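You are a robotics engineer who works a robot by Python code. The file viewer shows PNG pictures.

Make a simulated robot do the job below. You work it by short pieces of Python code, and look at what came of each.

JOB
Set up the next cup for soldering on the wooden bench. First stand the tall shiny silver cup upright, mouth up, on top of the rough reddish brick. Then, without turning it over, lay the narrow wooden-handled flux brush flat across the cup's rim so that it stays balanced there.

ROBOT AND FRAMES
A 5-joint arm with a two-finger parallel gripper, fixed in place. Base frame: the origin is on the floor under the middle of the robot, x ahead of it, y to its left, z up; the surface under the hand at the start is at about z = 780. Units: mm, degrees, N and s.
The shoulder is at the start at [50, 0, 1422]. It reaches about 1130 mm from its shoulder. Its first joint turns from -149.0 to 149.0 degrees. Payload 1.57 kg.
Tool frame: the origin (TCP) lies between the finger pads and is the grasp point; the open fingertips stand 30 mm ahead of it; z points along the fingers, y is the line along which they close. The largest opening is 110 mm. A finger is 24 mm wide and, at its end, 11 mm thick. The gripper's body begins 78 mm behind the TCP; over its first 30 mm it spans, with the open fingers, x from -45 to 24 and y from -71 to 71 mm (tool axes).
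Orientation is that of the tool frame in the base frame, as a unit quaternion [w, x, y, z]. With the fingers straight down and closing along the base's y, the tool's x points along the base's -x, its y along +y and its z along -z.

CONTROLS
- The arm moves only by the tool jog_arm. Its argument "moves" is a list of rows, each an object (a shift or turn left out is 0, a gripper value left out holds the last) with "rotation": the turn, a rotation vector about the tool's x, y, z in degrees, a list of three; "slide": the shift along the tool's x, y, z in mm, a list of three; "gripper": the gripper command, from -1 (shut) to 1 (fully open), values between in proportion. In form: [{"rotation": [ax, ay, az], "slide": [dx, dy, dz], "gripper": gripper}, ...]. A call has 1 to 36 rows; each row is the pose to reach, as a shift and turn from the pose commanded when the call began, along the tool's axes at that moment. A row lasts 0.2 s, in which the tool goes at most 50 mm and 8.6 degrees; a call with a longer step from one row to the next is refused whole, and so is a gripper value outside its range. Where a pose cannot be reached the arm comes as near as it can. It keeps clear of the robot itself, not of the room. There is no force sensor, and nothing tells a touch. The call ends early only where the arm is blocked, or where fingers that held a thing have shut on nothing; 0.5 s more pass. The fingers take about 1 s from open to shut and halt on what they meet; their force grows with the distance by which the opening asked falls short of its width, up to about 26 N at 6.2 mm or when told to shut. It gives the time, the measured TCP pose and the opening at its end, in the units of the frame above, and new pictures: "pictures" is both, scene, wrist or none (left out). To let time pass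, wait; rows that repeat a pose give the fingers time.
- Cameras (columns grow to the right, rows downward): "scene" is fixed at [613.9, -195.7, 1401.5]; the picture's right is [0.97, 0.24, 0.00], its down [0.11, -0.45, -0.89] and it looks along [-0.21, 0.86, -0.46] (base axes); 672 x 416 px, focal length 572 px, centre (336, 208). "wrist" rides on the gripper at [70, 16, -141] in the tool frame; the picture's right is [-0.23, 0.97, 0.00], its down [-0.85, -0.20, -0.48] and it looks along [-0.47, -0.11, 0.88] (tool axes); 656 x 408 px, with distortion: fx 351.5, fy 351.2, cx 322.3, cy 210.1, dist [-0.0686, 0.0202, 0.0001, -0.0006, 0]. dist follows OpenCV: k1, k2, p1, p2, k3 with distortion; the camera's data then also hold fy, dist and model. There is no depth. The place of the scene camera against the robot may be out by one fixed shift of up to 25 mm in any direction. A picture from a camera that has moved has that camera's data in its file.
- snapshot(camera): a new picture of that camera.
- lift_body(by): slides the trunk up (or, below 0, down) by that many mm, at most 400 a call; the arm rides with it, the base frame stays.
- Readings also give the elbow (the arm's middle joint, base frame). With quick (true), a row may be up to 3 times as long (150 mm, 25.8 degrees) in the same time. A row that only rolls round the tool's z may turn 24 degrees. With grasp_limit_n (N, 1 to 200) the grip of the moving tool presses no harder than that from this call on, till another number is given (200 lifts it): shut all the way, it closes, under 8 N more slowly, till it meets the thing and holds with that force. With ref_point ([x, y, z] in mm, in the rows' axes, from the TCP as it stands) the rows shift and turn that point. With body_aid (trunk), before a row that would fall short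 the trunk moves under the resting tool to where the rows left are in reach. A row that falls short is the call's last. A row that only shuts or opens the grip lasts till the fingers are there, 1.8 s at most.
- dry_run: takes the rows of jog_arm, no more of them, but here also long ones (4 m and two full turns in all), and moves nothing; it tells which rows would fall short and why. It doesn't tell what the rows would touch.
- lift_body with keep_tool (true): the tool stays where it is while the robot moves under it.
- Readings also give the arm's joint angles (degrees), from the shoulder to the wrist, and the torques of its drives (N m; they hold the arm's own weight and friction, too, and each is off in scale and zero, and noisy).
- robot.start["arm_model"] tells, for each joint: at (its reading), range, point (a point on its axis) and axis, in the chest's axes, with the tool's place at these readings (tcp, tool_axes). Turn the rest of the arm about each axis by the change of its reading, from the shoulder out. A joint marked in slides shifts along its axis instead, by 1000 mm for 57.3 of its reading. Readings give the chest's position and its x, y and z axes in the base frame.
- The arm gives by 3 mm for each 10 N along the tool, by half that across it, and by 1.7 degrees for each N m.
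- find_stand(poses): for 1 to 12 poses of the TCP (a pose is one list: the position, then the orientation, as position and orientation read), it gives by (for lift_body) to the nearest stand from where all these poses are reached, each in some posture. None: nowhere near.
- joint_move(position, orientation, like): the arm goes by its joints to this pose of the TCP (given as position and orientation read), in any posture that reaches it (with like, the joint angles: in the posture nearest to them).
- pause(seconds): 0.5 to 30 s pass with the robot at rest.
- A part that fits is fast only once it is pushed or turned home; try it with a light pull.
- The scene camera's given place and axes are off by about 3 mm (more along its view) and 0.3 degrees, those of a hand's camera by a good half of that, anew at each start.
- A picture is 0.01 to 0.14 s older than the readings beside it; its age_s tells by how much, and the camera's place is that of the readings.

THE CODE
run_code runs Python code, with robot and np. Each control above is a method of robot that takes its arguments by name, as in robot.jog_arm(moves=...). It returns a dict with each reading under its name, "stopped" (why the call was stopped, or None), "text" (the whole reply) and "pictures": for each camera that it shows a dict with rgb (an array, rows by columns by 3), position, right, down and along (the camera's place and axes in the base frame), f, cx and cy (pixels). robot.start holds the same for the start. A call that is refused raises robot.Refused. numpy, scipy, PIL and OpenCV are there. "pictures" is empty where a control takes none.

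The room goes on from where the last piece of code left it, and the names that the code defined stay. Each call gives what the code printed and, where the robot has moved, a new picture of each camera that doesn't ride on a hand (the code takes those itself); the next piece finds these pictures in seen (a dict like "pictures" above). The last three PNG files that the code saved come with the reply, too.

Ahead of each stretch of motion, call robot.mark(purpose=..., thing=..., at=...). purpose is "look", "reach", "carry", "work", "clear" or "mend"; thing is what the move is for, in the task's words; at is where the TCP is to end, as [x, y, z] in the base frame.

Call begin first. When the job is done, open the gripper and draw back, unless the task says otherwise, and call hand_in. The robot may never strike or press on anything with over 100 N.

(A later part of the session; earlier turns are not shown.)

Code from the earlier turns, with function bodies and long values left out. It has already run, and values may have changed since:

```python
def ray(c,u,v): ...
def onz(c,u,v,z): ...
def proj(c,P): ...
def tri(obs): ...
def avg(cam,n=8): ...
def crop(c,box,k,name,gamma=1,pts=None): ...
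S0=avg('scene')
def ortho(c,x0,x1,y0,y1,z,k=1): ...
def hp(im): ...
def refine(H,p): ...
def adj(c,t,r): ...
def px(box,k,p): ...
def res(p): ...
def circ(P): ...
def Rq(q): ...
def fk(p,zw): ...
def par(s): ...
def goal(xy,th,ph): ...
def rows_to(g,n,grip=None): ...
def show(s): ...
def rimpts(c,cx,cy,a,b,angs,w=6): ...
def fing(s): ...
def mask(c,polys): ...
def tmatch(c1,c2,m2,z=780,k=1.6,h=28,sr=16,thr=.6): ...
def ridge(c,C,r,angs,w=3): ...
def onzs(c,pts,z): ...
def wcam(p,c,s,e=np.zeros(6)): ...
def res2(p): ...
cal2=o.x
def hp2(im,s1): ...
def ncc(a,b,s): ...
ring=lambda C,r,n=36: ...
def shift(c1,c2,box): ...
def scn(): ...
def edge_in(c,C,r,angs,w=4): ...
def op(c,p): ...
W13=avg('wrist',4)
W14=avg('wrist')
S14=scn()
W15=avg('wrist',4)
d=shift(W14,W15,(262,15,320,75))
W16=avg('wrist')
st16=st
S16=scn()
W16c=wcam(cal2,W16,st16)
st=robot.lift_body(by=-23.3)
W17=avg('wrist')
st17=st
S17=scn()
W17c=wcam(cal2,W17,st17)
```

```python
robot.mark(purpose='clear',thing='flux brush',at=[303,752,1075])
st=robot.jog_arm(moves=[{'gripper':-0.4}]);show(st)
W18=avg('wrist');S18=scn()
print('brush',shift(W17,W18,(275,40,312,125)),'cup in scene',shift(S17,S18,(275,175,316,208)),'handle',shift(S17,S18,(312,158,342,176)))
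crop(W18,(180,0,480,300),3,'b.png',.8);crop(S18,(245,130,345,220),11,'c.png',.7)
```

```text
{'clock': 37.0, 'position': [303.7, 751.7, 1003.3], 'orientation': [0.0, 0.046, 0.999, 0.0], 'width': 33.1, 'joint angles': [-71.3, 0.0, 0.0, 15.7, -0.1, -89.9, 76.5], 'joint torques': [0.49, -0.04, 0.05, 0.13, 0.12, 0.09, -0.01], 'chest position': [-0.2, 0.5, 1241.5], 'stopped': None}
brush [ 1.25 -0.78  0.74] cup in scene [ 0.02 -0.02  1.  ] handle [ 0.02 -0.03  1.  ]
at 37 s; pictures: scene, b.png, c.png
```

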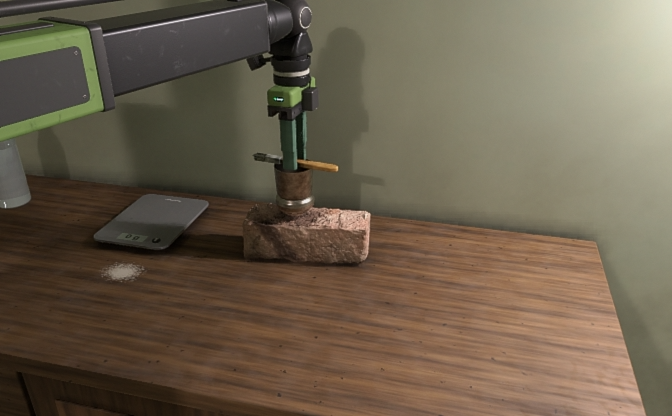

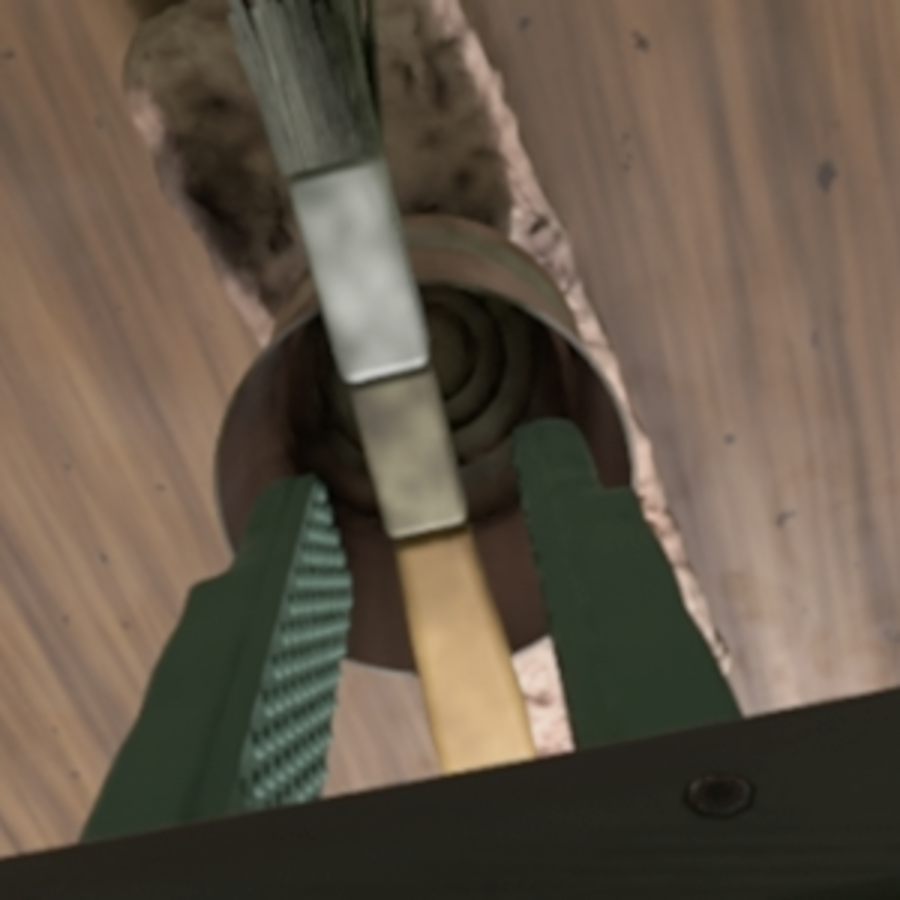

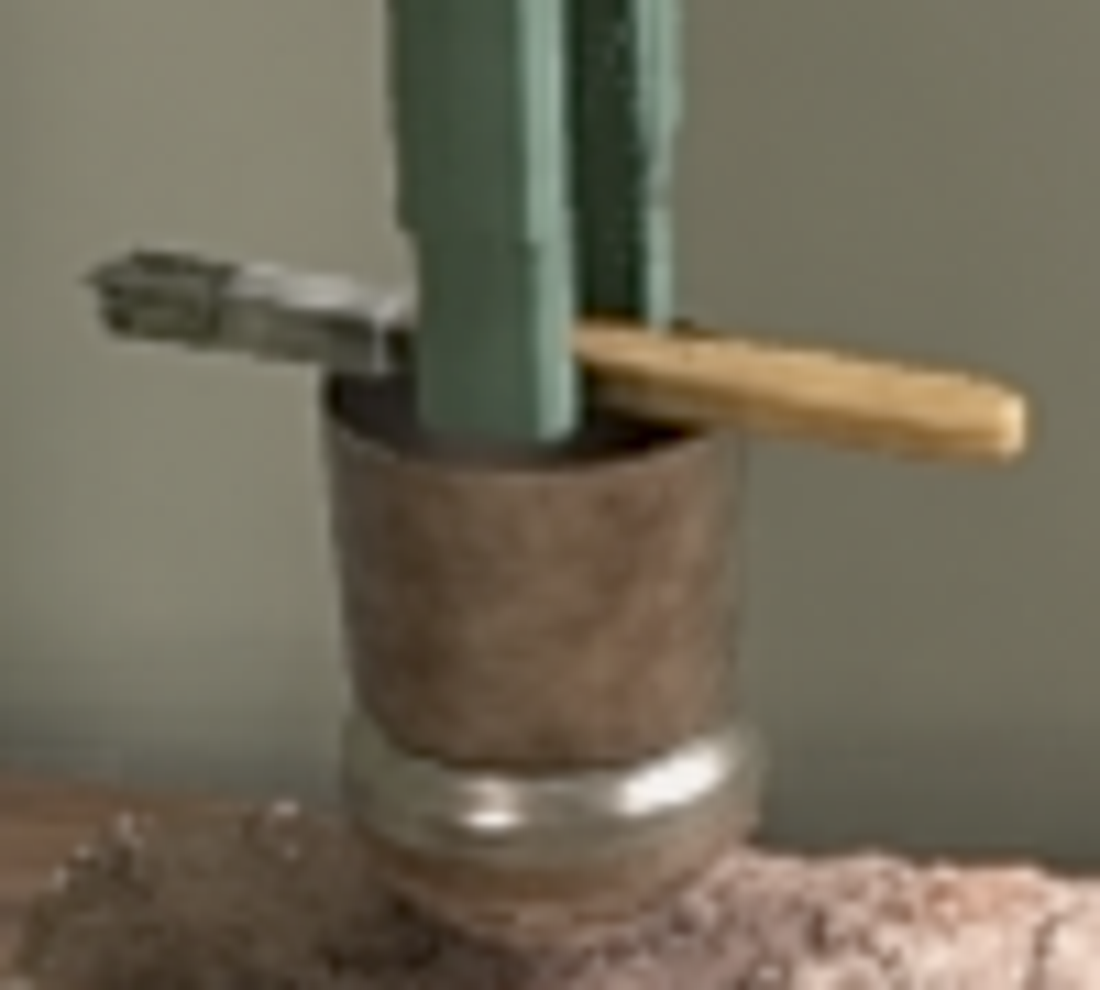

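```python
g=par(st)[0];g[1]-=110;end=fk(g,par(st)[1]+85)[0]
robot.mark(purpose='clear',thing='flux brush',at=end.round().tolist())
st=robot.lift_body(by=85);show(st)
W19=avg('wrist',4)
st=robot.jog_arm(moves=rows_to(g,5,1));show(st)
S20=scn()
print('cup',shift(S18,S20,(275,175,316,208)),'handle',shift(S18,S20,(312,158,342,176)),'brick',shift(S0,S20,(320,215,372,266)),'scale',shift(S0,S20,(90,192,212,252)))
crop(W19,(130,0,530,300),3,'b.png',.8);crop(S20,(225,130,385,275),7,'c.png',.7)
```

```text
{'clock': 38.7, 'position': [304.5, 751.5, 1088.7], 'orientation': [0.0, 0.046, 0.999, 0.001], 'width': 33.1, 'joint angles': [-71.3, 0.0, 0.0, 15.7, -0.1, -89.9, 76.5], 'joint torques': [-0.35, -0.05, 0.05, -0.27, -0.01, 0.0, 0.02], 'chest position': [0.2, 0.7, 1326.8], 'stopped': None}
{'clock': 40.2, 'position': [268.1, 646.5, 1090.0], 'orientation': [-0.001, 0.046, 0.999, -0.001], 'width': 110.0, 'joint angles': [-71.3, 0.0, 0.0, 9.4, 0.1, -90.2, 76.5], 'joint torques': [-0.42, -0.04, 0.02, 0.53, 0.02, -0.08, 0.03], 'chest position': [0.1, 0.6, 1326.8], 'stopped': None}
cup [-0.03 -0.01  1.  ] handle [-0. -0.  1.] brick [0.   0.01 1.  ] scale [-0.16 -0.08  0.83]
at 40 s; pictures: scene, b.png, c.png
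```

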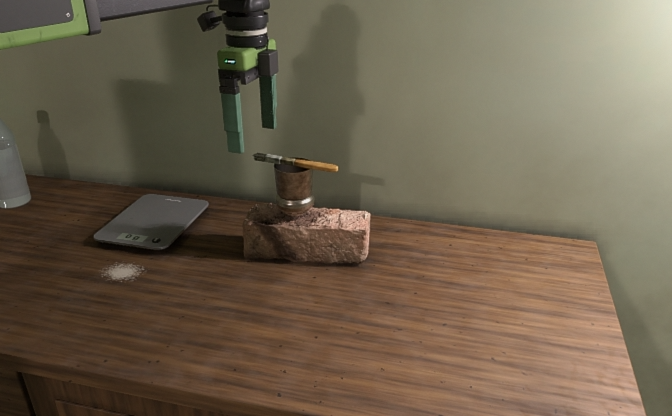

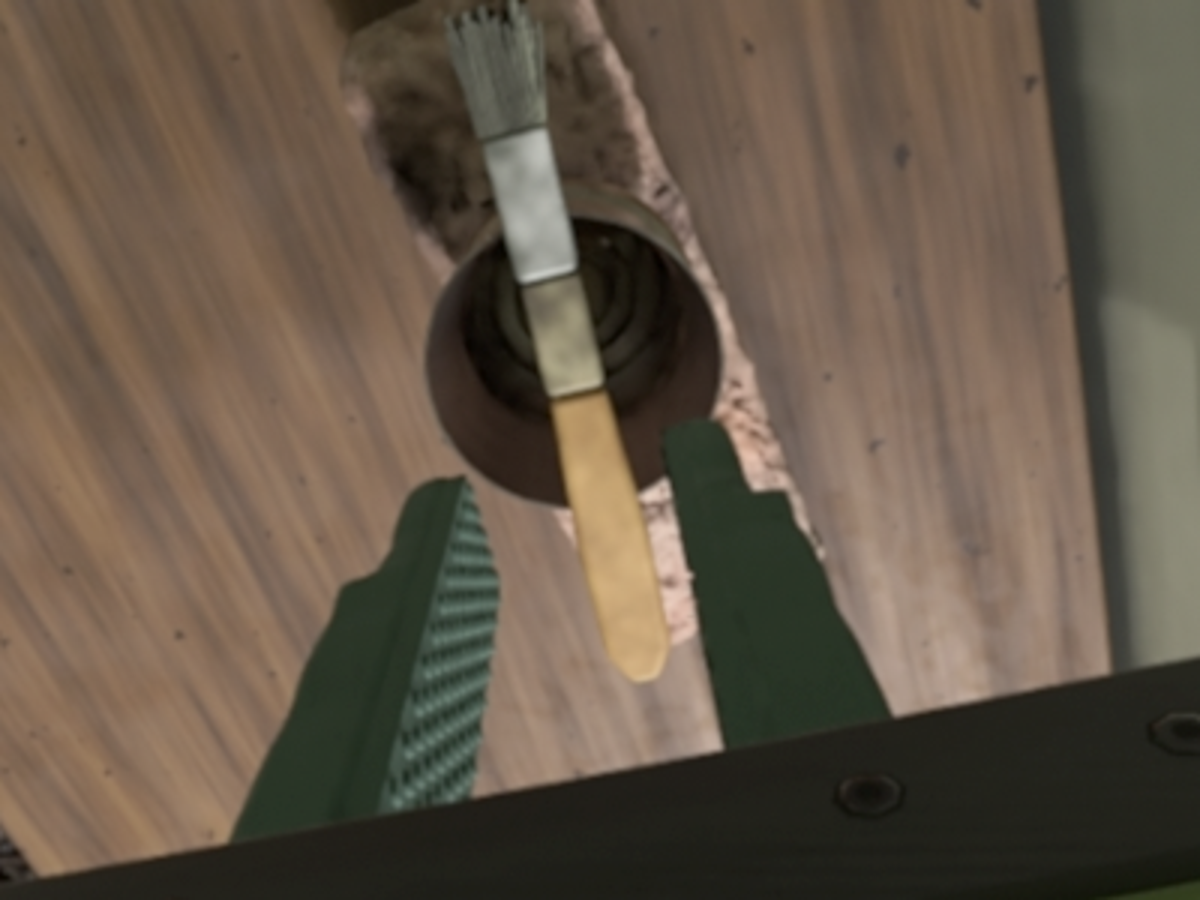

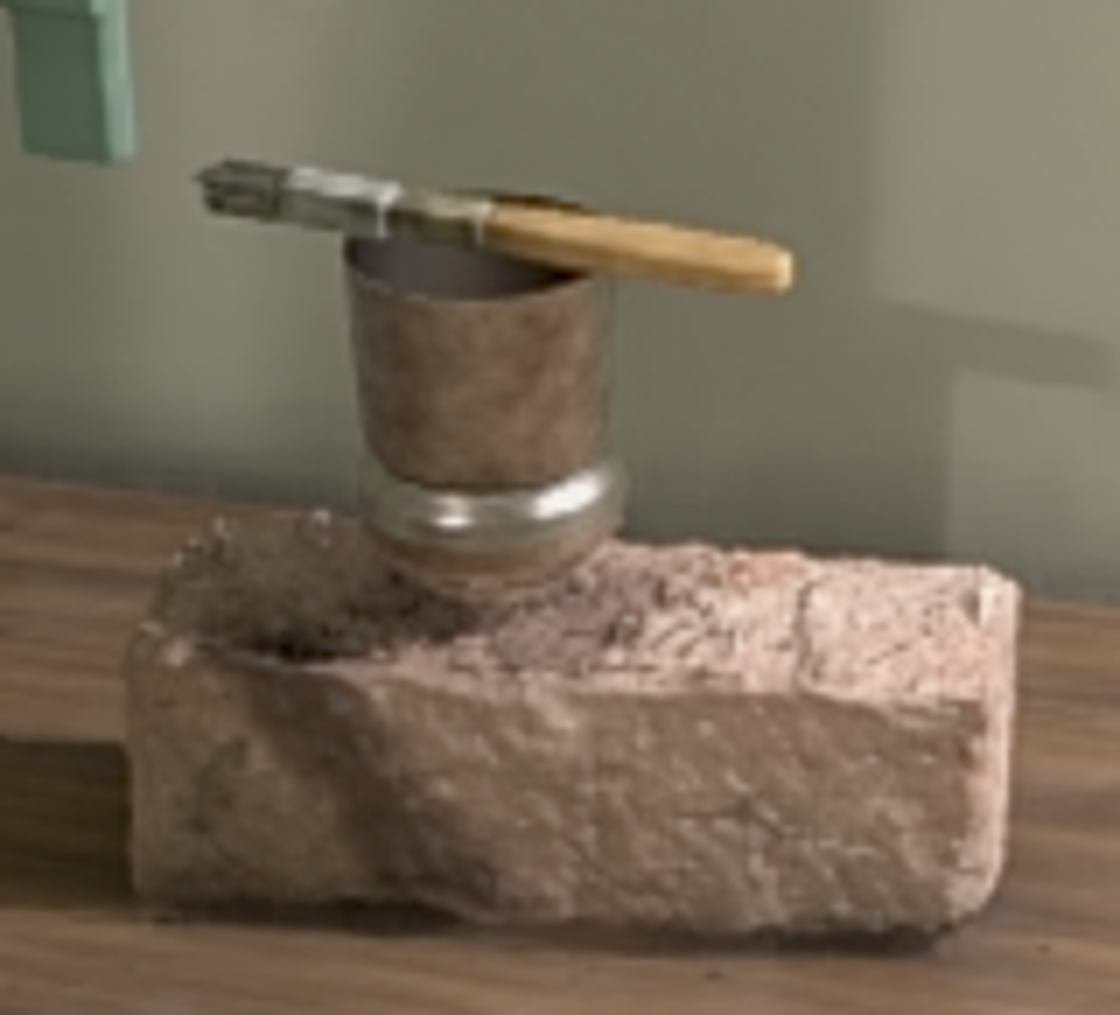

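Request:
hand_in()

```text
Handed in.
```

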